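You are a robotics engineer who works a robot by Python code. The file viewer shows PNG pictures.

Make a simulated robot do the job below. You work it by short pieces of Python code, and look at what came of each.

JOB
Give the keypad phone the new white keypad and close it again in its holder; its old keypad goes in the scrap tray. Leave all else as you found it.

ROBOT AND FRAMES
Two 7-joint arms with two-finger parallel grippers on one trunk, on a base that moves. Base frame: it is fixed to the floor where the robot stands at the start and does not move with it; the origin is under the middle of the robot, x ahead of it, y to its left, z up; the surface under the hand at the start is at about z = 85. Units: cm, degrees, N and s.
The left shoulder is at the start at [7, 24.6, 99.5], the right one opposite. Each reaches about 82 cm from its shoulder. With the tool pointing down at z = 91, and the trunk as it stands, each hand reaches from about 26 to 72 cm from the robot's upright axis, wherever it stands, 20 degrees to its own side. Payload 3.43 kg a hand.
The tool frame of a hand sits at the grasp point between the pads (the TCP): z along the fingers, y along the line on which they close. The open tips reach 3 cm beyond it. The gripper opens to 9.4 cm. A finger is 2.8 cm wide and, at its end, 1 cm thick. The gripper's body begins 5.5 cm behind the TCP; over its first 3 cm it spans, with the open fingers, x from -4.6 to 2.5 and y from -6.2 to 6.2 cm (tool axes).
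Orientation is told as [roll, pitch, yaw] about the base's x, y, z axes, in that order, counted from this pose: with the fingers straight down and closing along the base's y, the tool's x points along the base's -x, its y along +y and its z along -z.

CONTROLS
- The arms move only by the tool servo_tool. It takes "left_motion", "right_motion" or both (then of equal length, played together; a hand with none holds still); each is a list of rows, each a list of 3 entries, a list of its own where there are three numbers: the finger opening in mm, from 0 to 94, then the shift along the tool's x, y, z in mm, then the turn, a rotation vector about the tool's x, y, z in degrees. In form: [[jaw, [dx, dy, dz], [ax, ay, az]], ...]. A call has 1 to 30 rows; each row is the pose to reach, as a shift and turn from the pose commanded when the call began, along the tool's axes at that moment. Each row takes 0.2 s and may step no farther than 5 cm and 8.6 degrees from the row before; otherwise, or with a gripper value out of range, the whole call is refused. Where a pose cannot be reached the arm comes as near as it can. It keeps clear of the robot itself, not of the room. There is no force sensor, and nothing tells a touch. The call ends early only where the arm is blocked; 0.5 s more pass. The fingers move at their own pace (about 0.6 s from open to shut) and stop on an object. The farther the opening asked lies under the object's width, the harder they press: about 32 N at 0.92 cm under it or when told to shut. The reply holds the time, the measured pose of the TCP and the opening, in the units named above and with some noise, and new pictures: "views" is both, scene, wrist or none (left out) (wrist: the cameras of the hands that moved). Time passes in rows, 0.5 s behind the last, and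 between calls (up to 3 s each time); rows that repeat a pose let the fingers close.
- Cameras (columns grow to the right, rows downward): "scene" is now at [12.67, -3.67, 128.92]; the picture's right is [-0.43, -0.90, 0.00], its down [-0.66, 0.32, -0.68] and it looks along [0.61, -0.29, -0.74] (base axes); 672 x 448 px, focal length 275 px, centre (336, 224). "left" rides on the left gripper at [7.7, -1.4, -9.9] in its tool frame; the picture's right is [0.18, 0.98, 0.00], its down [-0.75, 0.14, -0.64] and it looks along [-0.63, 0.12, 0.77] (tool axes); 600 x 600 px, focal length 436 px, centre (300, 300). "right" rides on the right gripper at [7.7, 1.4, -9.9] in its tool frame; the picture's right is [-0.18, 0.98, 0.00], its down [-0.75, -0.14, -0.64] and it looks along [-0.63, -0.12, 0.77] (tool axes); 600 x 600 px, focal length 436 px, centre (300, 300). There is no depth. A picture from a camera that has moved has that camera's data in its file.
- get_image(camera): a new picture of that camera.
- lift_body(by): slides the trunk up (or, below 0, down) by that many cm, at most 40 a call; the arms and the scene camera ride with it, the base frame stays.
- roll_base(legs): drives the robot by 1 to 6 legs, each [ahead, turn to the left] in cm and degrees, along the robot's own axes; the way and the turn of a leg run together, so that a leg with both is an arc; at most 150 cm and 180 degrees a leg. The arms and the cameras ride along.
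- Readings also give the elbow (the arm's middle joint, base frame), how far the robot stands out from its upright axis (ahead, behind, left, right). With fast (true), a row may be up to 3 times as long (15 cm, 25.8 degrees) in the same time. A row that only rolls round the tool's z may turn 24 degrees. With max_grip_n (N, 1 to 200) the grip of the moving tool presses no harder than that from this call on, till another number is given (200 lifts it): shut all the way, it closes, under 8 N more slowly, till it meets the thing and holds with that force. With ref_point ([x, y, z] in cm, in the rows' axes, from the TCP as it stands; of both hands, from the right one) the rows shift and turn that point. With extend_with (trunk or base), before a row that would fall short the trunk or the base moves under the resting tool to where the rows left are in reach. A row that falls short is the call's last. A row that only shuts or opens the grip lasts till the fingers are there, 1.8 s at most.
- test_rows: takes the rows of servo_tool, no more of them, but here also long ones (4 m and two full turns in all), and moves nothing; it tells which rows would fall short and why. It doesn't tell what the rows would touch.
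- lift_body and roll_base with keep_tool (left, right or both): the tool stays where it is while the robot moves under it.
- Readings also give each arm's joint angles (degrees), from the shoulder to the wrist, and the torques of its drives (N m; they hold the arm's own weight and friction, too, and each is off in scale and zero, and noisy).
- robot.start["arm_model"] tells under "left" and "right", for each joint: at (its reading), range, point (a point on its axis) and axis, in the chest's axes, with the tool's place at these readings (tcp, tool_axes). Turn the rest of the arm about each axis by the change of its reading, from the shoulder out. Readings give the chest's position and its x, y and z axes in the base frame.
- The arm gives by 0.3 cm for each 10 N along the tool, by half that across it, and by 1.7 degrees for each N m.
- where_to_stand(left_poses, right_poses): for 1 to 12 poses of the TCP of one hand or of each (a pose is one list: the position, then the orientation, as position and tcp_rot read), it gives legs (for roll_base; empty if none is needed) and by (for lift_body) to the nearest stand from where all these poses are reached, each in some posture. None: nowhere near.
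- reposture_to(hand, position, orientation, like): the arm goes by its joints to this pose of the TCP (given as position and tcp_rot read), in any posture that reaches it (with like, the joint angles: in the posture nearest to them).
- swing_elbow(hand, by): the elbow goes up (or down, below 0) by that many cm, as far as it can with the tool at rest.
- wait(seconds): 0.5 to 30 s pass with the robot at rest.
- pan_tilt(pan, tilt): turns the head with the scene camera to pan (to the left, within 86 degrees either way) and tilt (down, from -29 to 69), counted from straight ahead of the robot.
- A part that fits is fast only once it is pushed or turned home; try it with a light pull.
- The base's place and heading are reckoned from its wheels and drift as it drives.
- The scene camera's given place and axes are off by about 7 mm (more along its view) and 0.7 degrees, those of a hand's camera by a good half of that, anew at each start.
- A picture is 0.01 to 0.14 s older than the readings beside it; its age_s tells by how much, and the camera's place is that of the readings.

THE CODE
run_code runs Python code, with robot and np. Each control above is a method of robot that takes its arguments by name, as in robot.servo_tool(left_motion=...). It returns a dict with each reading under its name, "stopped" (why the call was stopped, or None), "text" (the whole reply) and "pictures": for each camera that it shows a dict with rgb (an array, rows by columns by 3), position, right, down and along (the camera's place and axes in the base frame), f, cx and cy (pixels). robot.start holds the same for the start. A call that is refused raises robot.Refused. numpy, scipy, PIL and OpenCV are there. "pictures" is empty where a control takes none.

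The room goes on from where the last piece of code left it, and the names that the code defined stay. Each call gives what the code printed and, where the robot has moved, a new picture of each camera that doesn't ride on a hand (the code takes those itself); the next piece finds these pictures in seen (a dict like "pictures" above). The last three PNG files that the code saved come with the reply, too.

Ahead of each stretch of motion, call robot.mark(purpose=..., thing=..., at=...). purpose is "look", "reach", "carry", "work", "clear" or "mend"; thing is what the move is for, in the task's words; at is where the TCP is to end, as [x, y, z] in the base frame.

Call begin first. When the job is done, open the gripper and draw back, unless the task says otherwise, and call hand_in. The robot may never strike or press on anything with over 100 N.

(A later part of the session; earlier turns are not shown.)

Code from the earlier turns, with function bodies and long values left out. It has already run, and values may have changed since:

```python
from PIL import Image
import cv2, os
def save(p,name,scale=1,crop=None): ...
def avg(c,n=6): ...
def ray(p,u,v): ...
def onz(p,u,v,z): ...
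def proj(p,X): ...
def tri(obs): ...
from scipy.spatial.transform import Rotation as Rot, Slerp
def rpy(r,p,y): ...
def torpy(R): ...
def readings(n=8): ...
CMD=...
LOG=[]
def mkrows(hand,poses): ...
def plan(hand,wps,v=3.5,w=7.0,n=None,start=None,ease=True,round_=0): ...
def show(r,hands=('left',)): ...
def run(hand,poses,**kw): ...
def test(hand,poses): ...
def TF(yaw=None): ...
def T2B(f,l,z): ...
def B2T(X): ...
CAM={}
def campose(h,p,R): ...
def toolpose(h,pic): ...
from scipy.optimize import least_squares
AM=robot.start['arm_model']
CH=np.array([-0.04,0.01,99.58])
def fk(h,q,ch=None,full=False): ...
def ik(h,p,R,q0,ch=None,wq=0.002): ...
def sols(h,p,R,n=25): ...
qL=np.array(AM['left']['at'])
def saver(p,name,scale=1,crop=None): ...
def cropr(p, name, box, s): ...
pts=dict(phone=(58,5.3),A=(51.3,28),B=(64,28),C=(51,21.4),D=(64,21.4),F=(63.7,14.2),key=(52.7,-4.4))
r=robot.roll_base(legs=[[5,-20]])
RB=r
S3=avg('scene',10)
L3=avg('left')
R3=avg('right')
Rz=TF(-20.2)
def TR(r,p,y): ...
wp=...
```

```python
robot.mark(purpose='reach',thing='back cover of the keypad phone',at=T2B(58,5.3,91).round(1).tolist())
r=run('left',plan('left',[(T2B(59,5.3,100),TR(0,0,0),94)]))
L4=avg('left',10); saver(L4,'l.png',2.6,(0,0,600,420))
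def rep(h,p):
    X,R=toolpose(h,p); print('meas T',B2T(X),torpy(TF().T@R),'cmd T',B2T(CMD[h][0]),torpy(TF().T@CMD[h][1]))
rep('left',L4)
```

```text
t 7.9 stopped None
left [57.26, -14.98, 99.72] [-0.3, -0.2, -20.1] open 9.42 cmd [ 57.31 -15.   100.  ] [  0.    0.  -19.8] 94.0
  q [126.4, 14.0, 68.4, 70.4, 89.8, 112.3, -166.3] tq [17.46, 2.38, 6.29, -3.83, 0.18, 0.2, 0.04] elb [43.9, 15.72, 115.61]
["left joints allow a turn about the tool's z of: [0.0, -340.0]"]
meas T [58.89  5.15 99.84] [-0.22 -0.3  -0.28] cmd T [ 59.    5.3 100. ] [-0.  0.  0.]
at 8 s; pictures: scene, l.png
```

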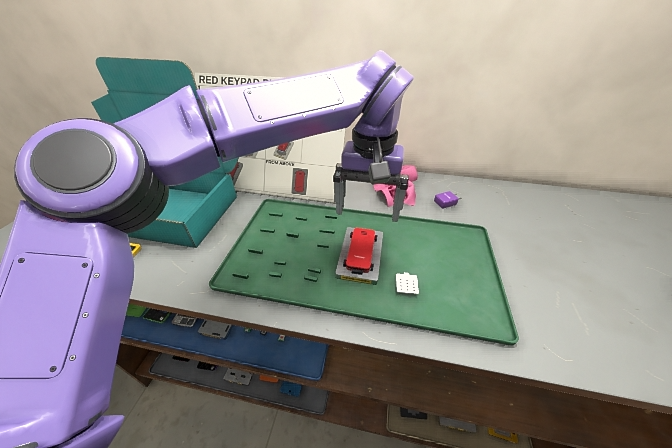

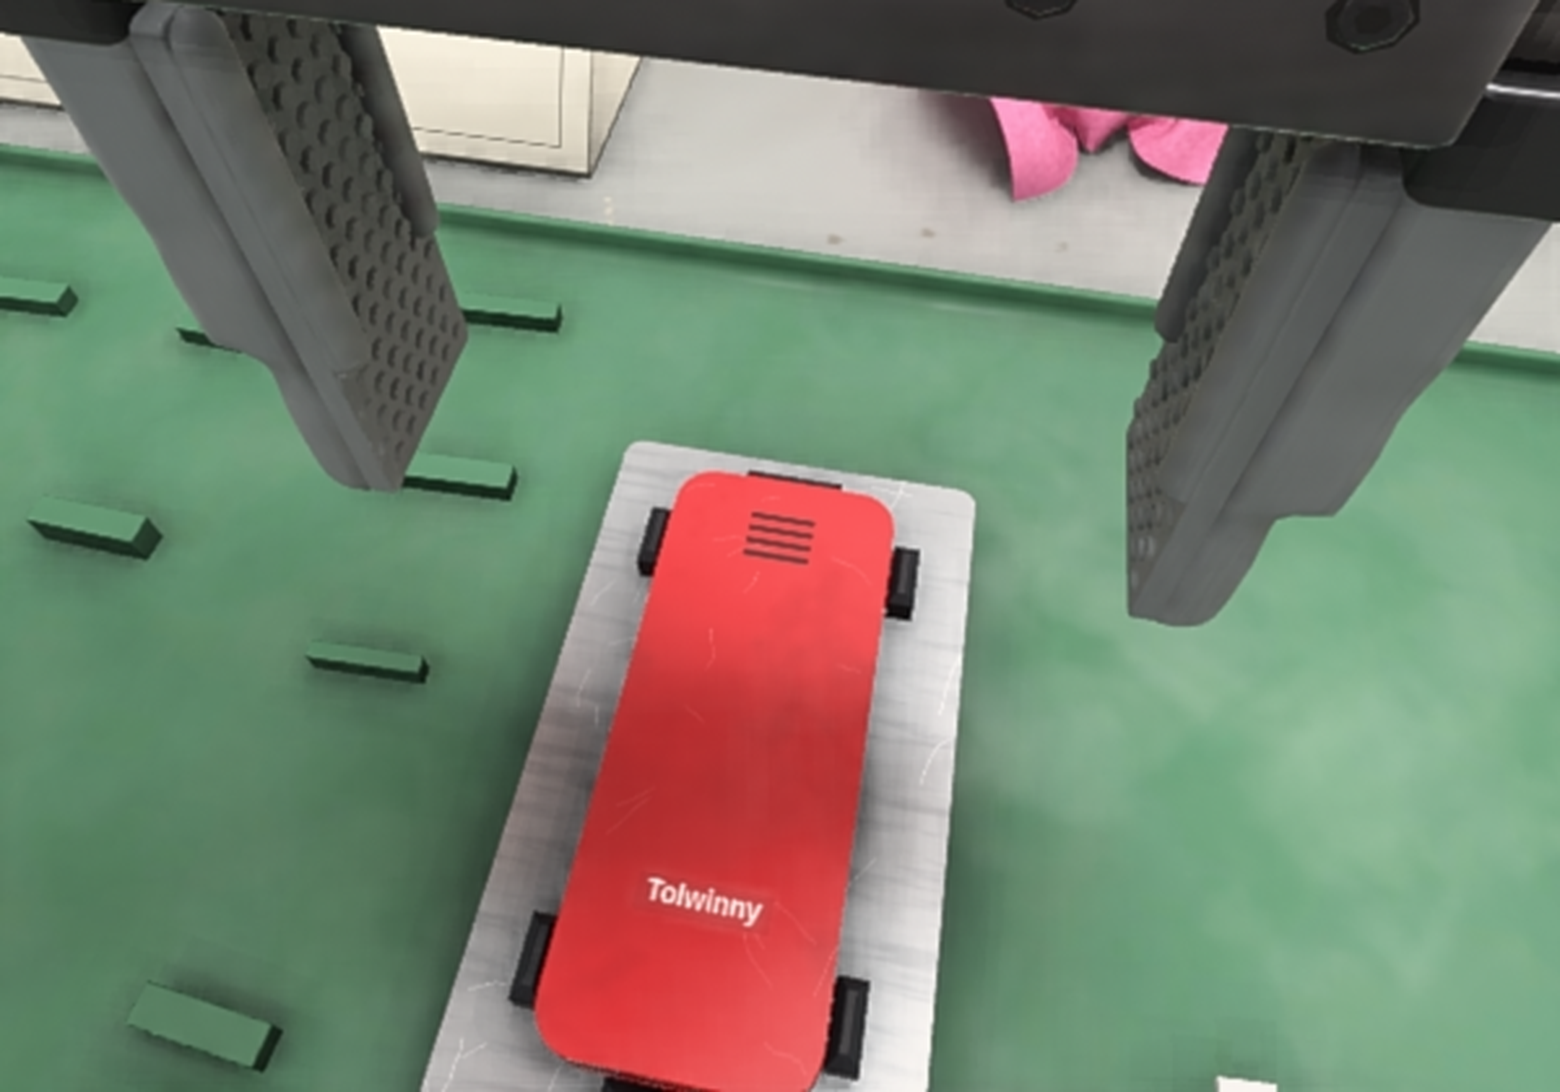

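```python
def toRobot(p,R=None):
    # base frame -> frame of the start (robot unmoved), for the FK model
    X=Rz.T@(np.array(p)-np.array([5.0,-0.88,0]))+np.array([-0.04,0.01,0])
    return X if R is None else (X,Rz.T@R)
qRn=np.array(RB['right_joint angles'])
for (f,l,z,pi,y) in [(58,-9,91,-50,90),(55,-9,91,-50,75),(58,-9,92,-35,90)]:
    X,R=toRobot(T2B(f,l,z),TR(0,pi,y)); print((f,l,z,pi,y))
    for q0 in ([169.6,-11,-45,93,48.6,-106,-11],[130,15,-60,80,70,-100,-60],[110,20,-70,80,60,-60,-60],[90,30,-80,80,60,-40,-60],[90,30,-80,80,-60,40,60]):
        q,e=ik('right',X,R,np.array(q0,float)); print('  ',q.round(),round(e,2),fk('right',q,full=True)[2][3].round())
X,R=toRobot(T2B(54,5.3,90),TR(0,0,0))
for q0 in ([169.6,-11,-45,93,48.6,-106,-11],[130,15,-60,80,70,-100,-60],[110,20,-70,80,60,-60,-60]):
    q,e=ik('right',X,R,np.array(q0,float)); print('key',q.round(),round(e,2),fk('right',q,full=True)[2][3].round())
test('right',[(T2B(52,-25,102),TR(0,-20,30),94)])
test('right',[(T2B(52,-25,102),TR(0,0,0),94)])
test('right',[(T2B(52,-25,102),TR(0,0,60),94)])
```

```text
(58, -9, 91, -50, 90)
   [ 146.   -6.   -3.   96.   86.  -83. -101.] 0.0 [ 25. -22. 122.]
   [ 146.  -11.   -8.   96.   94.  -88. -101.] 0.0 [ 25. -20. 122.]
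   [146.   5.   5.  96.  71. -73. -99.] 0.0 [ 25. -27. 122.]
   [146.  10.   9.  96.  63. -69. -96.] 0.0 [ 25. -29. 122.]
   [ 146.  -10.   -7.   96. -138.   87.   28.] 0.0 [ 25. -20. 122.]
(55, -9, 91, -50, 75)
   [ 156.  -19.   -9.  113.  106.  -80. -104.] 0.0 [ 21. -16. 124.]
   [ 156.  -16.   -7.  113.  103.  -77. -105.] 0.0 [ 21. -17. 124.]
   [ 156.   10.    7.  113.   71.  -52. -103.] 0.0 [ 21. -29. 125.]
   [155.  18.  12. 113.  58. -45. -98.] 0.0 [ 21. -33. 124.]
   [ 157.   -6.   -2.  113. -125.   67.   37.] 0.0 [ 21. -21. 125.]
(58, -9, 92, -35, 90)
   [151. -10.  -1.  94.  72. -77. -90.] 0.0 [ 23. -20. 123.]
   [150. -20. -10.  94.  87. -86. -92.] 0.0 [ 23. -15. 122.]
   [151.  -6.   2.  94.  65. -74. -89.] 0.0 [ 24. -22. 123.]
   [151.  -1.   6.  94.  58. -70. -86.] 0.0 [ 24. -24. 123.]
   [ 150.  -22.  -12.   94. -142.   88.   36.] 0.0 [ 23. -14. 121.]
key [149. -22.  27.  79.  24. -76.  54.] 0.0 [ 23. -12. 121.]
key [149. -22.  27.  79.  24. -76.  54.] 0.0 [ 23. -12. 121.]
key [149. -22.  27.  79.  24. -76.  54.] 0.0 [ 23. -12. 121.]
right hand would fall short: row 1 (row 1: the arm would meet the robot's body; short by 14.7 cm and 25.0 degrees; another posture of the arm reaches the last pose; with extend_with the robot looks for a place from which the rows are in reach)
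every row is in reach
right hand would fall short: row 1 (row 1: the arm would meet the robot's body; short by 8.5 cm and 24.0 degrees; another posture of the arm reaches the last pose; with extend_with the robot looks for a place from which the rows are in reach)
at 8 s; pictures: scene
```

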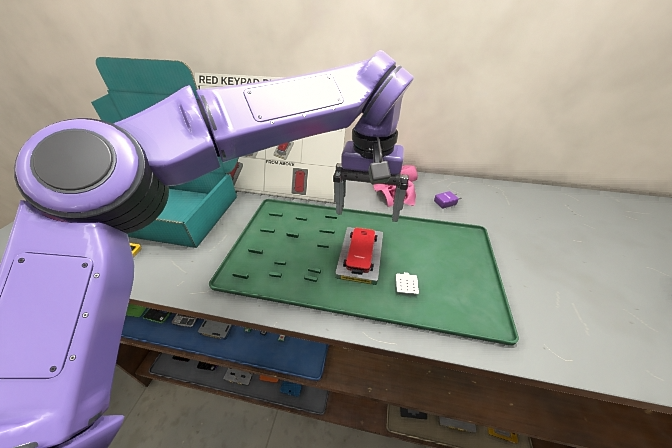

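```python
def ik2(h,p,R,q0,j,val):
    lo,hi=np.array(AM[h]['range']).T
    def f(q):
        P_,RR=fk(h,q)
        return np.r_[P_-p,np.degrees(Rot.from_matrix(RR@R.T).as_rotvec())*0.3,0.3*(q[j]-val)]
    s=least_squares(f,np.clip(q0,lo+1.01,hi-1.01),bounds=(lo+1,hi-1))
    return s.x,np.linalg.norm(s.fun)
for name,(X,R) in dict(side=toRobot(T2B(58,-9,91),TR(0,-50,90)),key0=toRobot(T2B(54,5.3,90),TR(0,0,0)),key180=toRobot(T2B(54,5.3,90),TR(0,0,180))).items():
    print(name); q=np.array([146,5,5,96,71,-73,-99.]) if name!='key0' else np.array([149,-22,27,79,24,-76,54.])
    for v in (-20,-10,0,10,20,30,40,50):
        q,e=ik2('right',X,R,q,1,v); print('  ',q.round(),round(e,2),fk('right',q,full=True)[2][3].round())
```

```text
side
   [144. -20. -15.  96. 107. -98. -99.] 0.0 [ 25. -15. 120.]
   [ 146.  -10.   -7.   96.   93.  -87. -101.] 0.0 [ 25. -20. 122.]
   [ 147.   -0.    1.   96.   79.  -77. -100.] 0.0 [ 25. -25. 122.]
   [146.  10.   9.  96.  63. -69. -97.] 0.0 [ 25. -29. 122.]
   [143.  20.  17.  96.  47. -62. -90.] 0.0 [ 26. -34. 120.]
   [139.  30.  28.  96.  29. -58. -80.] 0.0 [ 26. -38. 117.]
   [130.  40.  42.  96.   8. -57. -66.] 0.0 [ 26. -42. 113.]
   [108.  50.  72.  96. -18. -64. -45.] 0.0 [ 27. -45. 105.]
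key0
   [148. -20.  29.  79.  21. -76.  56.] 0.0 [ 23. -13. 121.]
   [141. -10.  41.  79.   2. -78.  69.] 0.0 [ 27. -18. 120.]
   [129.  -0.  57.  79. -17. -87.  84.] 0.0 [ 30. -22. 117.]
   [ 103.    9.   90.   80.  -40. -114.  109.] 0.41 [ 35. -26. 106.]
   [ 103.   14.   90.   86.  -43. -109.  107.] 2.61 [ 35. -29. 106.]
   [ 103.   18.   90.   91.  -46. -104.  105.] 4.84 [ 35. -31. 106.]
   [103.  22.  90.  96. -49. -99. 103.] 7.08 [ 34. -33. 106.]
   [102.  27.  90. 100. -51. -94. 102.] 9.34 [ 34. -35. 105.]
key180
   [ 148.  -20.   29.   79.   21.  -76. -124.] 0.0 [ 23. -13. 121.]
   [ 141.  -10.   41.   79.    2.  -78. -111.] 0.0 [ 27. -18. 120.]
   [129.  -0.  57.  79. -17. -87. -96.] 0.0 [ 30. -22. 117.]
   [ 103.    9.   90.   80.  -40. -114.  -71.] 0.41 [ 35. -26. 106.]
   [ 103.   14.   90.   86.  -43. -109.  -73.] 2.61 [ 35. -29. 106.]
   [ 103.   18.   90.   91.  -46. -104.  -75.] 4.84 [ 35. -31. 106.]
   [103.  22.  90.  95. -49. -99. -77.] 7.08 [ 34. -33. 106.]
   [102.  27.  90. 100. -51. -94. -78.] 9.34 [ 34. -35. 105.]
at 8 s; pictures: none, as the robot has not moved
```

```python
def tq(hand,poses):
    t=robot.test_rows(**{hand+'_motion':mkrows(hand,poses)})['text']; return t[:220]
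for wp in ([(T2B(56,-30,102),TR(0,0,10),94),(T2B(58,-18,97),TR(0,-35,70),94),(T2B(58,-10,92),TR(0,-50,90),94)],
           [(T2B(58,-35,102),TR(0,0,30),94),(T2B(58,-20,97),TR(0,-35,80),94),(T2B(58,-10,92),TR(0,-50,90),94)],
           [(T2B(56,-25,98),TR(0,0,0),94),(T2B(58,-18,96),TR(0,-10,70),94),(T2B(58,-10,92),TR(0,-50,90),94)],
           [(T2B(58,-10,92),TR(0,-50,90),94)],
           [(T2B(58,-25,96),TR(0,-10,45),94),(T2B(58,-10,92),TR(0,-50,90),94)]):
    ps=plan('right',wp,round_=1.5); print(len(ps),tq('right',ps))
```

```text
21 every row is in reach
19 every row is in reach
26 every row is in reach
16 every row is in reach
18 every row is in reach
at 8 s; pictures: scene
```

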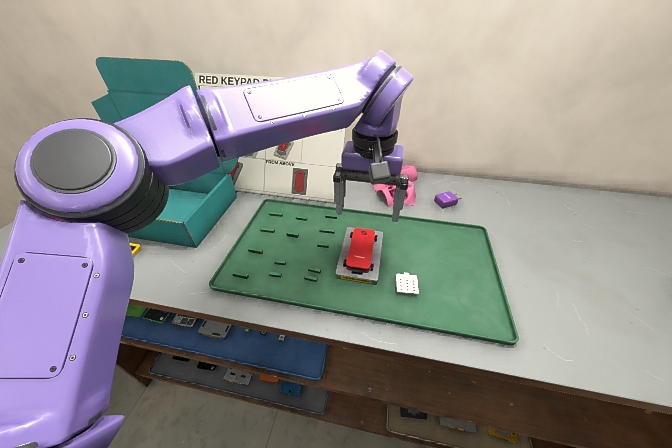

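```python
def run2(pl,pr,**kw):
    n=max(len(pl),len(pr)); pl=pl+[pl[-1]]*(n-len(pl)); pr=pr+[pr[-1]]*(n-len(pr))
    r=robot.servo_tool(left_motion=mkrows('left',pl),right_motion=mkrows('right',pr),**kw)
    CMD['left']=[np.array(pl[-1][0],float),pl[-1][1],pl[-1][2]]; CMD['right']=[np.array(pr[-1][0],float),pr[-1][1],pr[-1][2]]
    LOG.append(r); show(r,('left','right'))
    extra=[l for l in r['text'].split('\n') if not any(l.startswith(k) for k in ['t:','left_','right_','trunk','robot x','stands','chest','head'])]
    if extra: print(extra)
    return r
pr=plan('right',[(T2B(58,-9,91.2),TR(0,-50,90),94)])
pl=plan('left',[(T2B(57.5,5.3,94),TR(0,0,0),70)],n=len(pr))
t=robot.test_rows(left_motion=mkrows('left',pl),right_motion=mkrows('right',pr))['text']; print(t)
if t.startswith('every'):
    robot.mark(purpose='reach',thing='back cover of the keypad phone',at=T2B(57.5,5.3,94).round(1).tolist())
    r=run2(pl,pr)
    L5=avg('left',10); R5=avg('right',10); saver(L5,'l.png',2.6,(0,0,600,420)); saver(R5,'r.png',2.6,(0,0,600,420)); rep('left',L5); rep('right',R5)
```

```text
every row is in reach
t 12.0 stopped None
left [55.76, -14.61, 93.72] [-0.2, -0.1, -20.1] open 6.98 cmd [ 55.9  -14.49  94.  ] [  0.    0.  -19.8] 70.0
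  q [121.8, 18.5, 69.1, 81.5, 88.6, 103.5, -156.0] tq [16.31, 1.24, 6.98, -3.27, 0.22, 0.19, 0.04] elb [45.38, 17.52, 113.53]
right [51.43, -28.07, 91.07] [0.1, -50.0, 69.9] open 9.42 cmd [ 51.52 -28.11  91.2 ] [  0.  -50.   70.2] 94.0
  q [146.7, -7.1, -4.5, 96.0, 88.6, -83.9, -100.4] tq [15.42, 1.17, -1.35, -6.02, 0.59, -0.1, 0.04] elb [21.31, -29.44, 121.84]
["left joints allow a turn about the tool's z of: [10.0, -330.0]", "right joints allow a turn about the tool's z of: [270.0, -70.0]"]
meas T [57.27  5.23 93.72] [-0.05 -0.13 -0.25] cmd T [57.5  5.3 94. ] [ 0.  0. -0.]
meas T [57.86 -9.11 90.97] [  0.08 -49.91  89.65] cmd T [58.  -9.  91.2] [  0. -50.  90.]
at 12 s; pictures: scene, l.png, r.png
```

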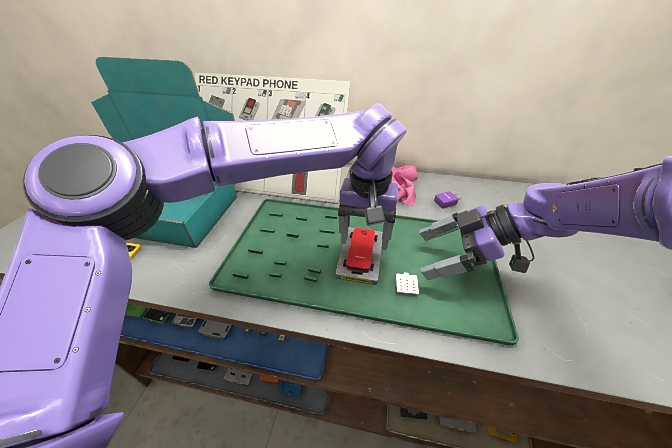

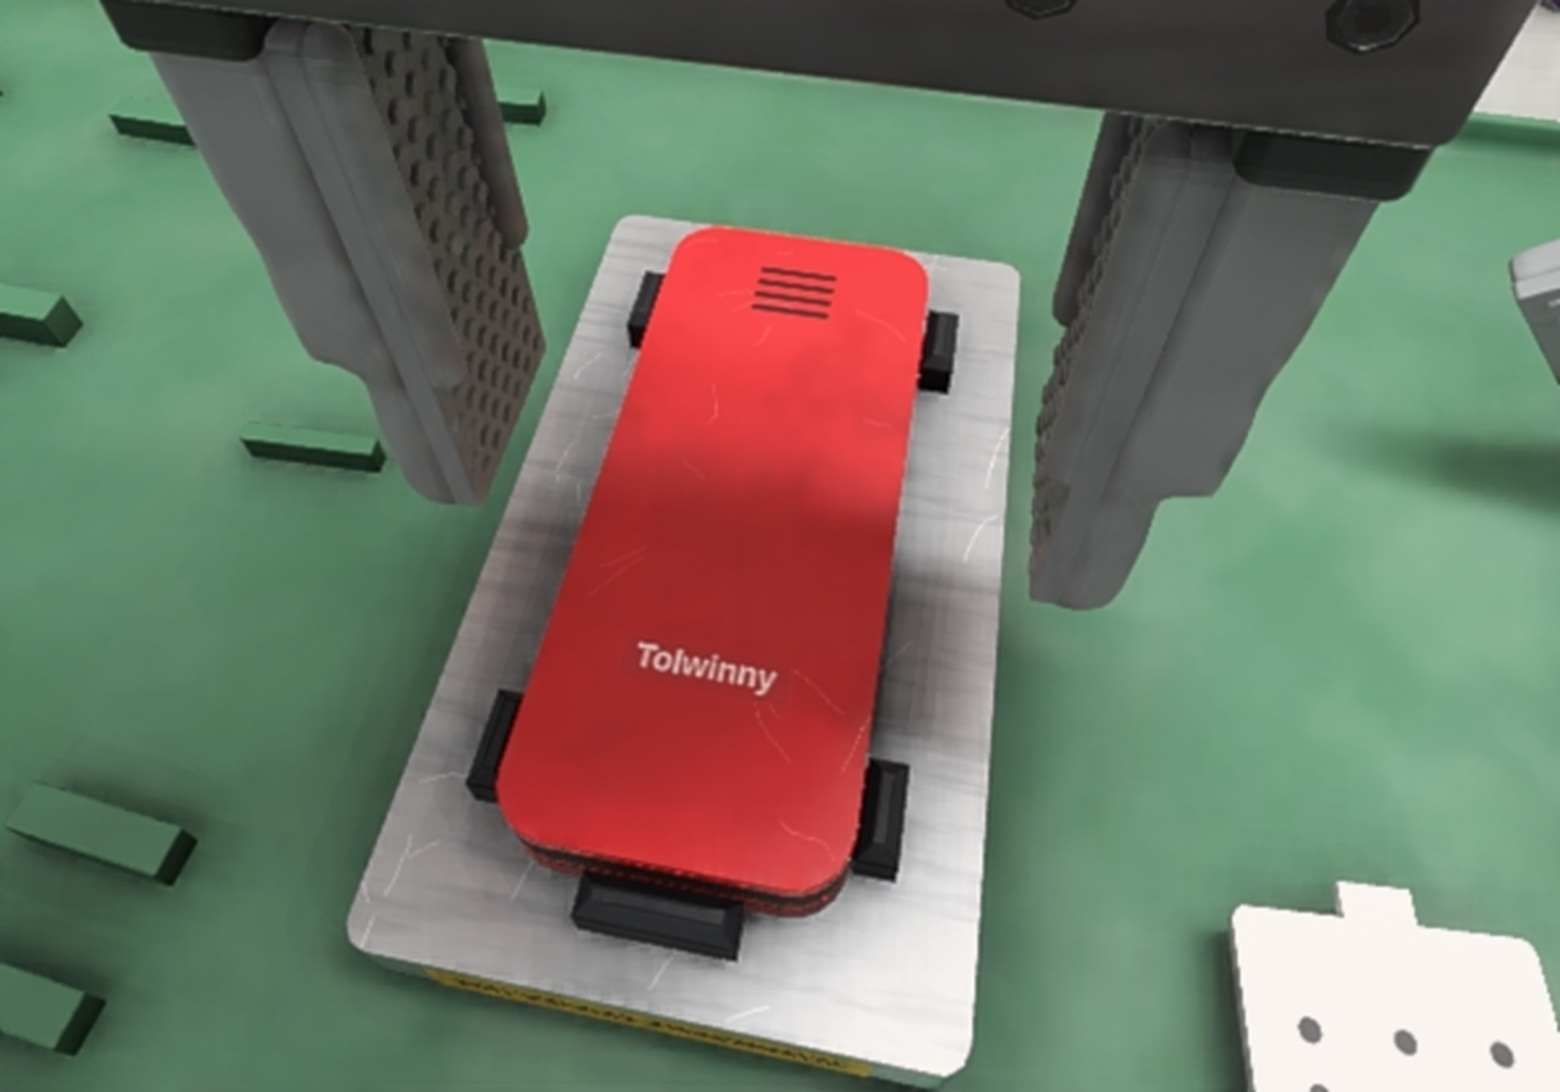

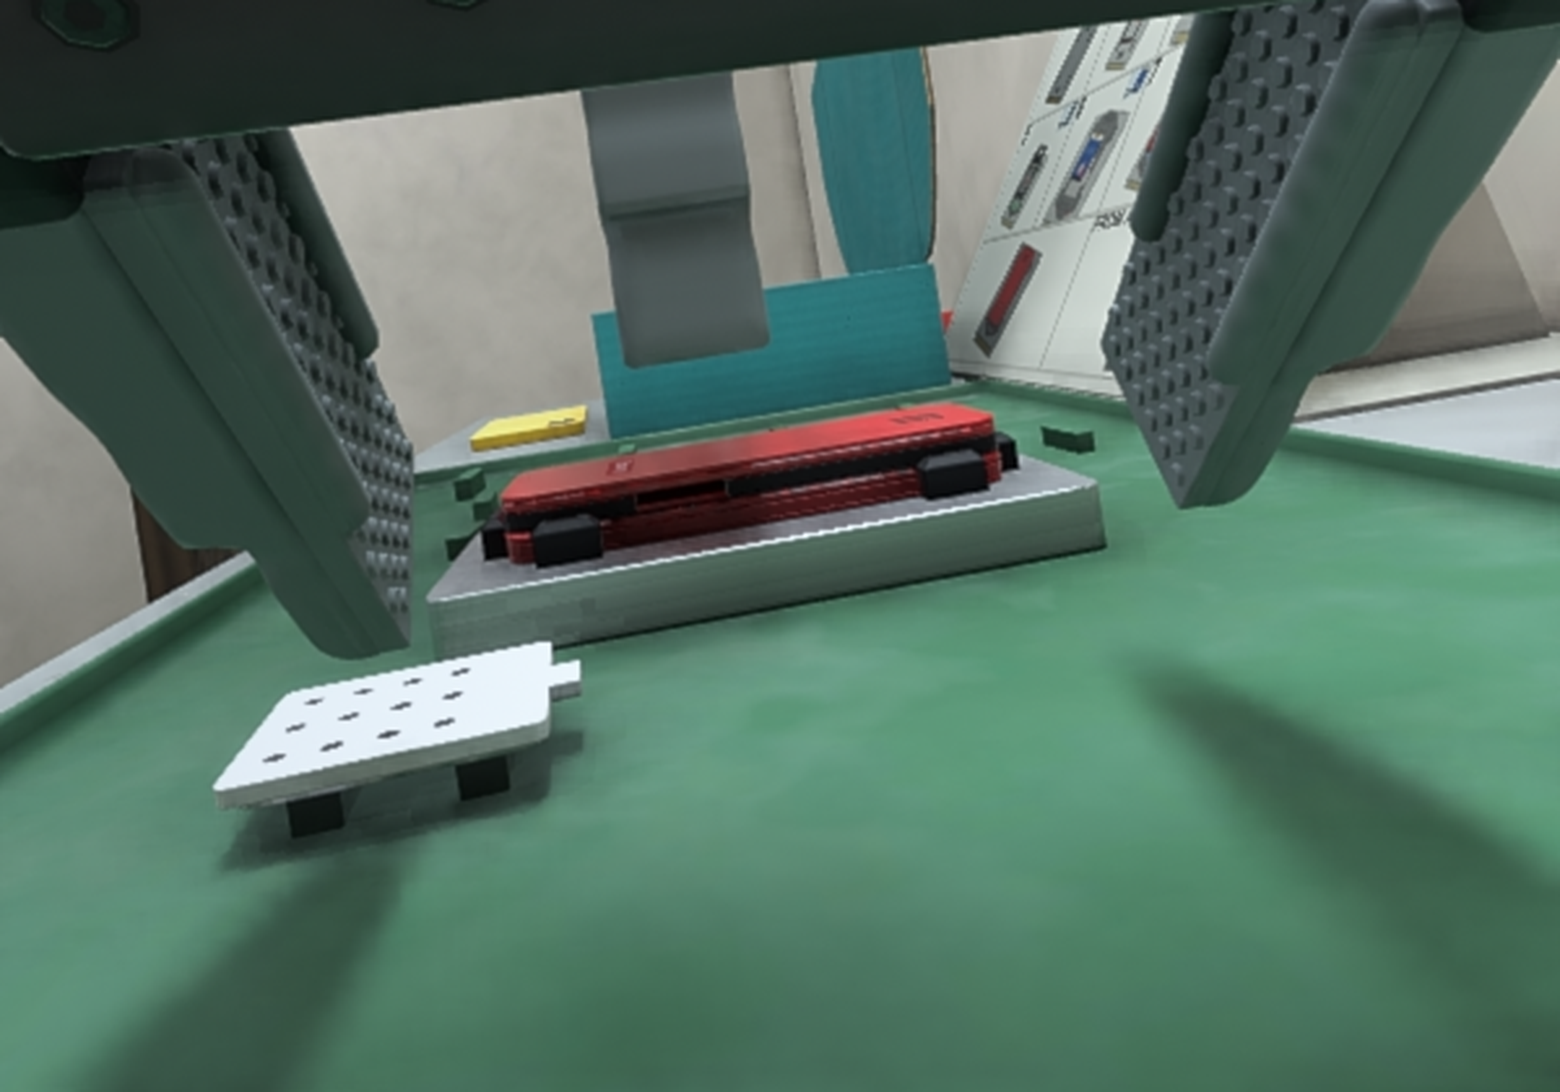

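```python
from PIL import ImageDraw
def Tpic(p):
    M=TF().T; q=dict(p)
    for k in ('position','right','down','along'): q[k]=M@np.array(p[k],float)
    return q
def projN(p,X):
    d=X-p['position']; z=d@p['along']
    return np.stack([p['cx']+p['f']*(d@p['right'])/z,p['cy']+p['f']*(d@p['down'])/z],-1)
def rect(p,mode,c,a0,a1,b0,b1,s=80,gain=1,gamma=1,grid=1.0):
    # p in table frame. top: columns = l from a1 (left) to a0, rows = f from b1 to b0 ; side: columns = f a0..a1, rows z b1..b0 ; front: columns l, rows z
    W=int(round((a1-a0)*s));H=int(round((b1-b0)*s))
    uu,vv=np.meshgrid((np.arange(W)+.5)/s,(np.arange(H)+.5)/s)
    if mode=='top': X=np.stack([b1-vv,a1-uu,np.full_like(uu,c)],-1)
    elif mode=='side': X=np.stack([a0+uu,np.full_like(uu,c),b1-vv],-1)
    else: X=np.stack([np.full_like(uu,c),a1-uu,b1-vv],-1)
    uv=projN(p,X).astype(np.float32)-0.5
    im=cv2.remap(p['rgb'].astype(np.float32),uv[...,0],uv[...,1],cv2.INTER_CUBIC)
    im=np.clip(255*(np.clip(im*gain,0,255)/255)**gamma,0,255).astype(np.uint8)
    I=Image.fromarray(im); d=ImageDraw.Draw(I)
    if grid:
        for a in np.arange(np.ceil(a0/grid)*grid,a1,grid):
            x=(a-a0)*s if mode=='side' else (a1-a)*s
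            d.line([x,0,x,10],fill=(255,255,0)); d.text((x+2,10),'%g'%round(a,2),fill=(255,255,0))
            for b in np.arange(np.ceil(b0/grid)*grid,b1,grid):
                y=(b1-b)*s; d.line([x-2,y,x+2,y],fill=(0,255,255)); d.line([x,y-2,x,y+2],fill=(0,255,255))
        for b in np.arange(np.ceil(b0/grid)*grid,b1,grid):
            y=(b1-b)*s; d.line([0,y,10,y],fill=(255,255,0)); d.text((12,y-5),'%g'%round(b,2),fill=(255,255,0))
    return I
def hcat(ims):
    W=sum(i.width for i in ims);H=max(i.height for i in ims);o=Image.new('RGB',(W,H));x=0
    for i in ims:o.paste(i,(x,0));x+=i.width
    return o
def vcat(ims):
    W=max(i.width for i in ims);H=sum(i.height for i in ims);o=Image.new('RGB',(W,H));y=0
    for i in ims:o.paste(i,(0,y));y+=i.height
    return o
def rr(u,v): return 600-u/2.6,420-v/2.6
L4t,L5t,R5t=Tpic(L4),Tpic(L5),Tpic(R5)
print('T',tri([(L4t,*rr(648,880)),(L5t,*rr(638,646))]))
print('grille',tri([(L4t,*rr(745,552)),(L5t,*rr(753,306))]))
print('grille',tri([(L4t,*rr(814,522)),(L5t,*rr(835,278))]))
print('keyTab',tri([(R5t,*rr(579,661)),(L5t,*rr(1339,882))]))
print('holderFR',tri([(R5t,*rr(430,600)),(L5t,*rr(964,1070))]))
print('holderBR',tri([(R5t,*rr(1097,484)),(L5t,*rr(1017,268)),(L4t,*rr(972,495))]))
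hcat([rect(L4t,'top',87.9,0,10.5,50,66,70),rect(L5t,'top',87.9,0,10.5,50,66,70)]).save('a.png')
rect(R5t,'side',3.0,51,65,85,92,130,gamma=0.6,grid=0.5).save('b.png')
```

```text
T (array([55.85,  7.  , 88.17]), [array([ 1.4, -0.2]), array([-1.7,  0.2])])
grille (array([62.43,  6.62, 88.1 ]), [array([1.4, 0. ]), array([-1.7, -0.1])])
grille (array([63.51,  5.3 , 87.93]), [array([1.2, 0.1]), array([-1.4, -0.1])])
keyTab (array([54.83, -3.15, 86.24]), [array([-4.2,  2. ]), array([-1. , -5.8])])
holderFR (array([51.63,  1.87, 86.52]), [array([-3.7,  1.2]), array([-0.8, -7. ])])
holderBR (array([65.61,  1.85, 86.58]), [array([-0.8,  0.7]), array([-1. , -0.5]), array([ 1.2, -0.5])])
at 12 s; pictures: a.png, b.png
```

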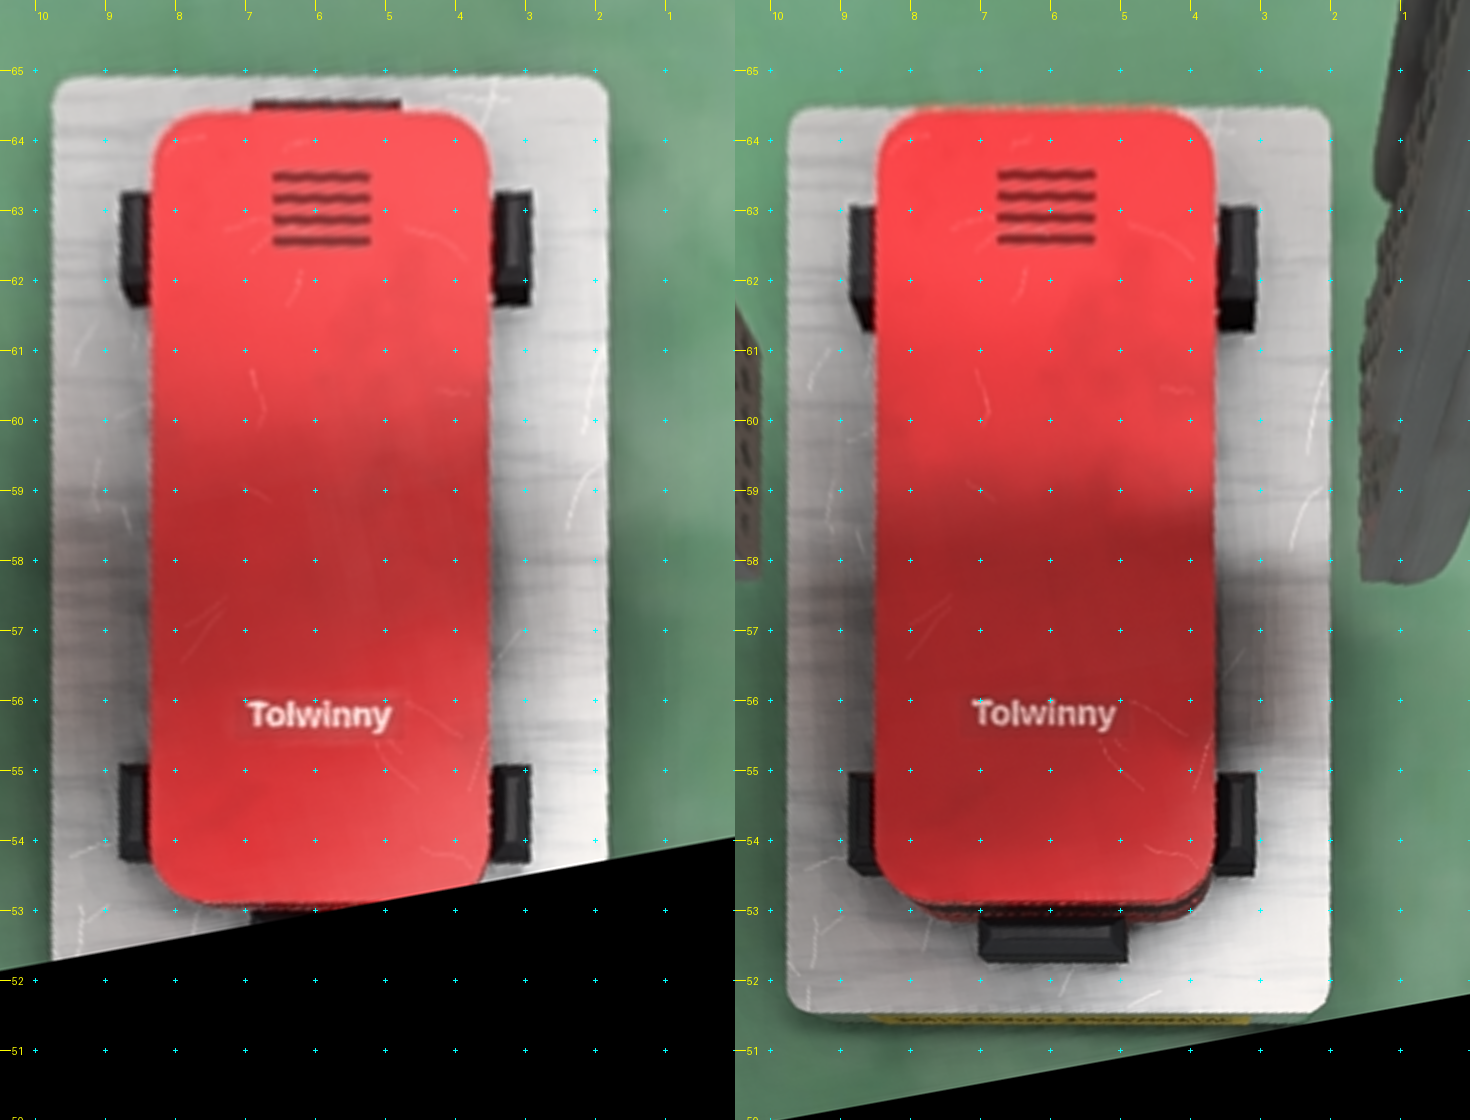

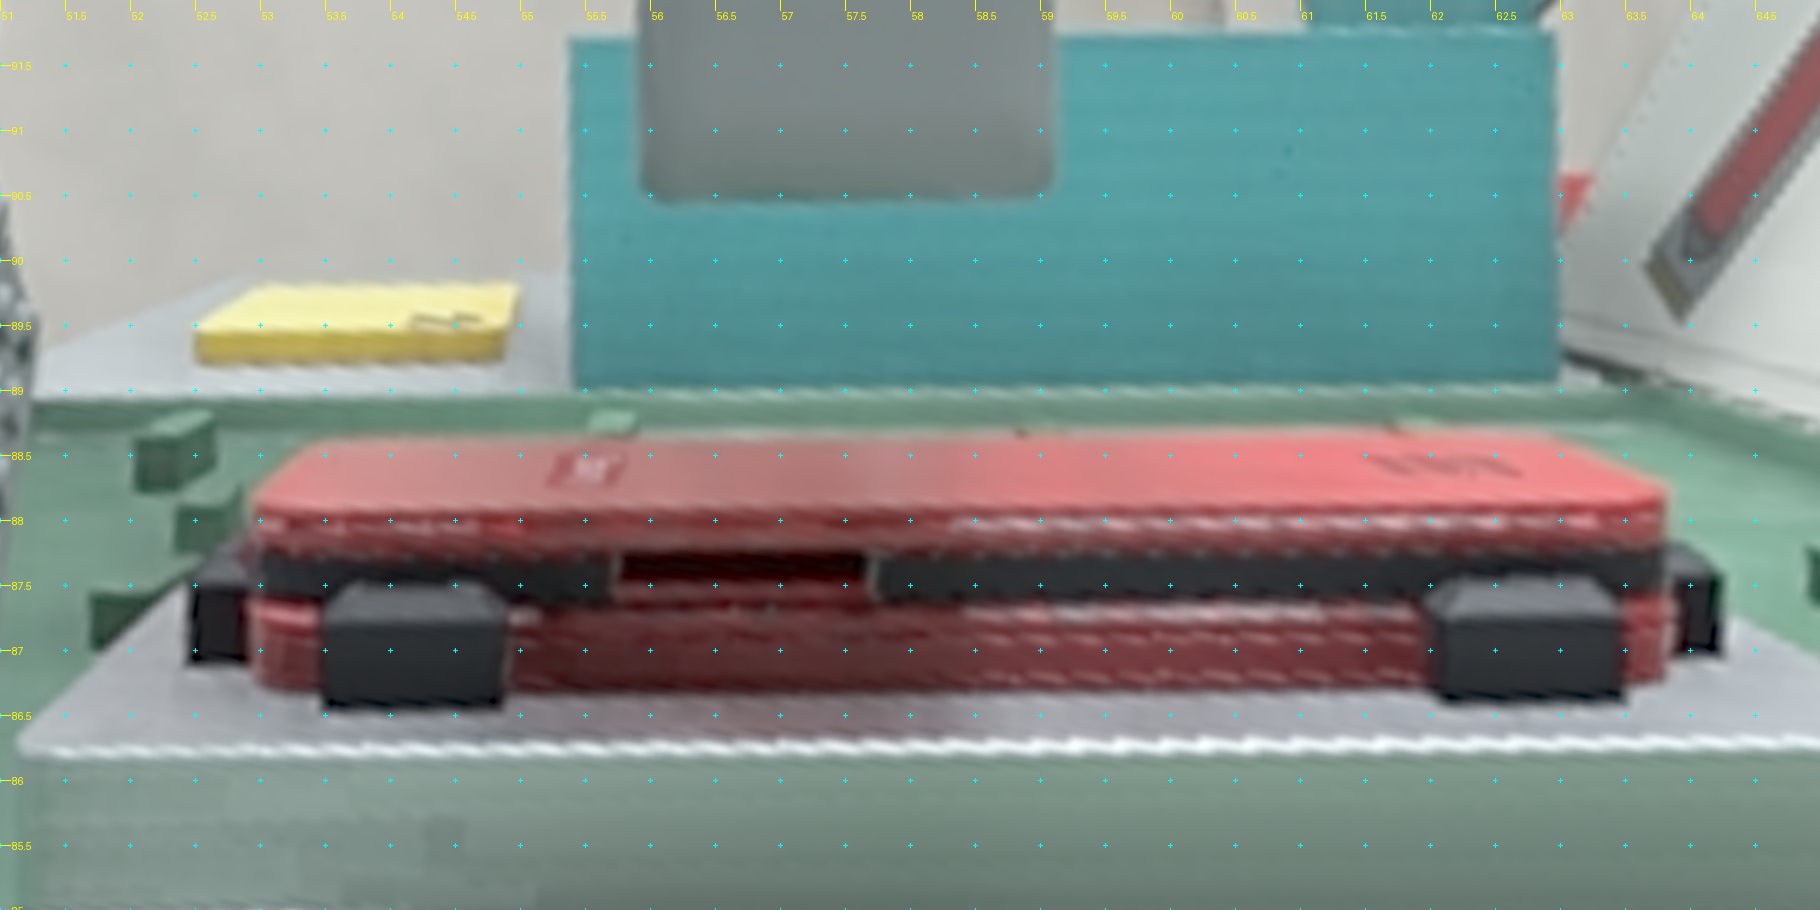

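```python
def zoom(p,u0,v0,u1,v1,s=10,gain=1,gamma=1,marks=(),rot=True,step=10):
    # crop in raw px (continuous coords), optional 180 deg turn, ticks in raw coords
    W=int((u1-u0)*s);H=int((v1-v0)*s)
    uu,vv=np.meshgrid((np.arange(W)+.5)/s,(np.arange(H)+.5)/s)
    U,V=(u1-uu,v1-vv) if rot else (u0+uu,v0+vv)
    im=cv2.remap(p['rgb'].astype(np.float32),(U-.5).astype(np.float32),(V-.5).astype(np.float32),cv2.INTER_CUBIC)
    im=np.clip(255*(np.clip(im*gain,0,255)/255)**gamma,0,255).astype(np.uint8)
    I=Image.fromarray(im); d=ImageDraw.Draw(I)
    fx=lambda u:(u1-u)*s if rot else (u-u0)*s
    fy=lambda v:(v1-v)*s if rot else (v-v0)*s
    for u in range(int(np.ceil(u0/step)*step),int(u1),step):
        d.line([fx(u),0,fx(u),8],fill=(255,255,0)); d.text((fx(u)+2,8),str(u),fill=(255,255,0))
    for v in range(int(np.ceil(v0/step)*step),int(v1),step):
        d.line([0,fy(v),8,fy(v)],fill=(255,255,0)); d.text((10,fy(v)-5),str(v),fill=(255,255,0))
    for m in marks:
        m=np.atleast_2d(m)
        if len(m)==1: x,y=fx(m[0,0]),fy(m[0,1]); d.line([x-4,y,x+4,y],fill=(255,255,0)); d.line([x,y-4,x,y+4],fill=(255,255,0))
        else: d.line([(fx(a),fy(b)) for a,b in m],fill=(0,255,255))
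    return I
def toolcam(h,pos=None,Rc=None):
    pos=CAM[h][0] if pos is None else pos; Rc=CAM[h][1] if Rc is None else Rc
    return dict(position=pos,right=Rc[:,0],down=Rc[:,1],along=Rc[:,2],f=436.3,cx=300,cy=300)
tc=toolcam('left')
def fm(tc,w): 
    return [projN(tc,np.array([[1.4,s*w/2,0],[1.4,s*w/2,3],[-1.4,s*w/2,3],[-1.4,s*w/2,0]])) for s in (1,-1)]
vcat([hcat([zoom(L4,405,215,495,325,7,gamma=.7,marks=fm(tc,9.42)),zoom(L4,115,165,205,275,7,gamma=.7,marks=fm(tc,9.42))]),
hcat([zoom(L5,375,210,465,320,7,gamma=.7,marks=fm(tc,6.98)),zoom(L5,150,170,240,280,7,gamma=.7,marks=fm(tc,6.98))])]).save('a.png')
```

```text
at 12 s; pictures: a.png
```

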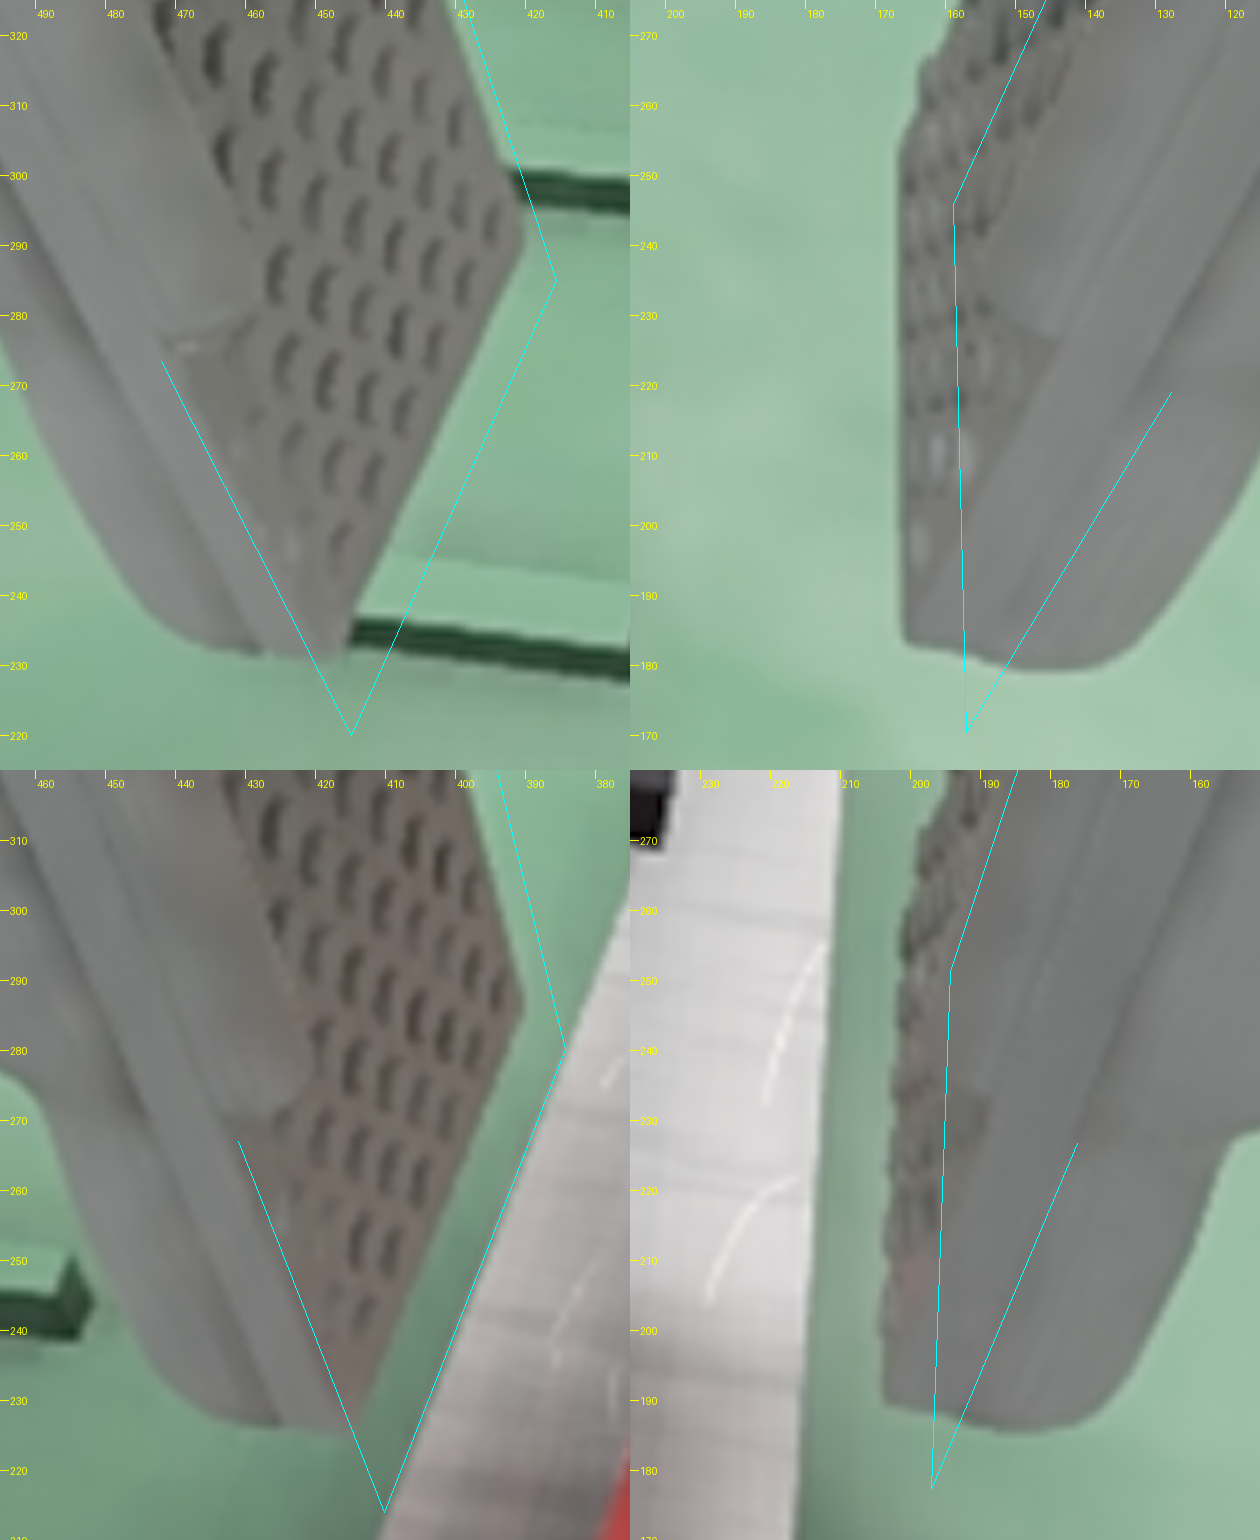

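```python
obsF=[(9.42,1,1,446.5,231),(9.42,1,-1,421.5,290),(9.42,-1,1,165.8,183.3),(9.42,-1,-1,166.7,252),
      (6.98,1,1,414.5,225.3),(6.98,1,-1,390.3,285.8),(6.98,-1,1,203.7,189.8),(6.98,-1,-1,201.3,257)]
def fres(x,h='left',obs=None):
    tc=toolcam(h,CAM[h][0]+x[:3],Rot.from_rotvec(np.radians(x[3:6])).as_matrix()@CAM[h][1])
    r=[]
    for w,s,n,u,v in (obs or obsF):
        r+=list((projN(tc,np.array([n*x[6],s*(w/2+x[7]),3.0]))-[u,v])/0.6)
    return np.r_[r,x[:3]/0.3,x[3:6]/0.35,(x[6]-1.35)/0.1,x[7]/0.05]
s=least_squares(fres,np.r_[np.zeros(6),1.35,0]); print(s.x,s.fun[:16]*.6)
print(np.sqrt(np.diag(np.linalg.inv(s.jac.T@s.jac))))
XL=s.x
```

```text
[ 0.31 -0.21 -0.14  0.2   0.24  0.17  1.31  0.04] [ 1.44 -0.05 -0.77  0.07 -0.21  0.23 -0.18 -0.19 -0.5  -0.05 -0.33 -0.36
  0.57  0.23 -0.19  0.02]
[0.1  0.08 0.11 0.26 0.32 0.16 0.01 0.03]
at 12 s; pictures: none, as the robot has not moved
```

```python
from scipy.ndimage import map_coordinates, gaussian_filter1d
MOUNT={'left':XL[:6].copy(),'right':np.zeros(6)}
def mcam(h):
    x=MOUNT[h]; return CAM[h][0]+x[:3],Rot.from_rotvec(np.radians(x[3:6])).as_matrix()@CAM[h][1]
def camT(h,X,R,rgb=None):
    pos,Rc=mcam(h); Rw=R@Rc
    return dict(position=X+R@pos,right=Rw[:,0],down=Rw[:,1],along=Rw[:,2],f=436.3,cx=300,cy=300,rgb=rgb,X=X,R=R)
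def cpic(h,p):
    X,R=toolpose(h,p); return camT(h,TF().T@X,TF().T@R,p['rgb'])
def samp(p,X,ch):
    uv=projN(p,X)-0.5
    img=p['rgb']@np.array(ch,float)
    return map_coordinates(img,[uv[...,1],uv[...,0]],order=3 if False else 1,mode='nearest')
def edge(p,z,a,b,ch,sign,rng_=0.25,n=40):
    # a,b: (f,l) ends. normal = left of a->b rotated; returns edge points
    a=np.array(a,float);b=np.array(b,float);t=(b-a)/np.linalg.norm(b-a);nr=np.array([-t[1],t[0]])
    ds=np.arange(-rng_,rng_,0.005); out=[]
    for s in np.linspace(0,1,n):
        c=a+(b-a)*s
        Q=c+ds[:,None,None]*nr+np.linspace(-.06,.06,5)[None,:,None]*t
        v=samp(p,np.concatenate([Q,np.full(Q.shape[:2]+(1,),z)],-1),ch).mean(1)
        g=gaussian_filter1d(v,4,order=1,mode='nearest')*sign
        i=np.argmax(g); w=np.clip(g-g[i]*0.5,0,None)*(abs(np.arange(len(g))-i)<16)
        out.append(c+nr*(w@ds)/max(w.sum(),1e-9))
    return np.array(out)
def rfit(x,y):
    k=np.ones(len(x),bool)
    for i in range(4):
        c=np.polyfit(x[k],y[k],1); e=y-np.polyval(c,x); k=abs(e)<=max(2.0*np.median(abs(e))*1.48,0.004)
    return c,e[k].std()
def fitrect(p,z,fc,lc,L,W,ch,fr=None,lr=None,rng_=0.25,sgn=(1,1,1,1),pr=True):
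    # ch: channel weights that are higher inside
    fr=fr or (fc-L/2+1,fc+L/2-1); lr=lr or (lc-W/2+1,lc+W/2-1)
    eL=edge(p,z,(fr[0],lc+W/2),(fr[1],lc+W/2),ch,-sgn[0],rng_); eR=edge(p,z,(fr[0],lc-W/2),(fr[1],lc-W/2),ch,sgn[1],rng_)
    eN=edge(p,z,(fc-L/2,lr[0]),(fc-L/2,lr[1]),ch,-sgn[2],rng_,20); eF=edge(p,z,(fc+L/2,lr[0]),(fc+L/2,lr[1]),ch,sgn[3],rng_,20)
    cL,sL=rfit(eL[:,0]-fc,eL[:,1]); cR,sR=rfit(eR[:,0]-fc,eR[:,1]); cN,sN=rfit(eN[:,1]-lc,eN[:,0]); cF,sF=rfit(eF[:,1]-lc,eF[:,0])
    o=dict(f=(cN[1]+cF[1])/2,l=(cL[1]+cR[1])/2,L=cF[1]-cN[1],W=cL[1]-cR[1],yawL=np.degrees(cL[0]),yawR=np.degrees(cR[0]),yawN=-np.degrees(cN[0]),yawF=-np.degrees(cF[0]),near=cN[1],far=cF[1])
    if pr: print({k:round(float(v),3) for k,v in o.items()},'sd',np.round([sL,sR,sN,sF],3))
    return o
np.set_printoptions(precision=3,suppress=True)
c4,c5=cpic('left',L4),cpic('left',L5)
for z in (87.9,88.1):
    for c in (c4,c5):
        print(z,c['X'],torpy(c['R'])); fitrect(c,z,58.5,5.85,11.3,4.8,[1,-.6,-.4],rng_=0.4,lr=(4.6,7))
for z in (86.6,):
    for c in (c5,):
        fitrect(c,z,58.5,5.85,14.3,8.4,[1,-1,.5],rng_=0.5)
hcat([rect(c4,'top',88.0,0,10.5,50,66,70),rect(c5,'top',88.0,0,10.5,50,66,70)]).save('a.png')
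```

```text
87.9 [58.894  5.152 99.836] [-0.217 -0.296 -0.282]
{'f': 58.418, 'l': 5.636, 'L': 11.352, 'W': 4.868, 'yawL': -0.298, 'yawR': -0.177, 'yawN': 2.867, 'yawF': 0.684, 'near': 52.742, 'far': 64.094} sd [0.015 0.007 0.048 0.013]
87.9 [57.265  5.227 93.716] [-0.053 -0.126 -0.246]
{'f': 58.454, 'l': 5.794, 'L': 11.403, 'W': 4.884, 'yawL': -0.333, 'yawR': -0.185, 'yawN': -0.213, 'yawF': 0.11, 'near': 52.753, 'far': 64.156} sd [0.012 0.007 0.004 0.005]
88.1 [58.894  5.152 99.836] [-0.217 -0.296 -0.282]
{'f': 58.349, 'l': 5.617, 'L': 11.249, 'W': 4.823, 'yawL': -0.297, 'yawR': -0.176, 'yawN': 2.832, 'yawF': 0.755, 'near': 52.725, 'far': 63.973} sd [0.015 0.006 0.048 0.012]
88.1 [57.265  5.227 93.716] [-0.053 -0.126 -0.246]
{'f': 58.338, 'l': 5.767, 'L': 11.257, 'W': 4.819, 'yawL': -0.344, 'yawR': -0.162, 'yawN': -0.308, 'yawF': 0.129, 'near': 52.709, 'far': 63.966} sd [0.012 0.006 0.005 0.006]
{'f': 58.364, 'l': 5.756, 'L': 14.054, 'W': 8.444, 'yawL': -0.341, 'yawR': -0.21, 'yawN': -0.164, 'yawF': 0.112, 'near': 51.337, 'far': 65.391} sd [0.002 0.005 0.001 0.009]
at 12 s; pictures: a.png
```

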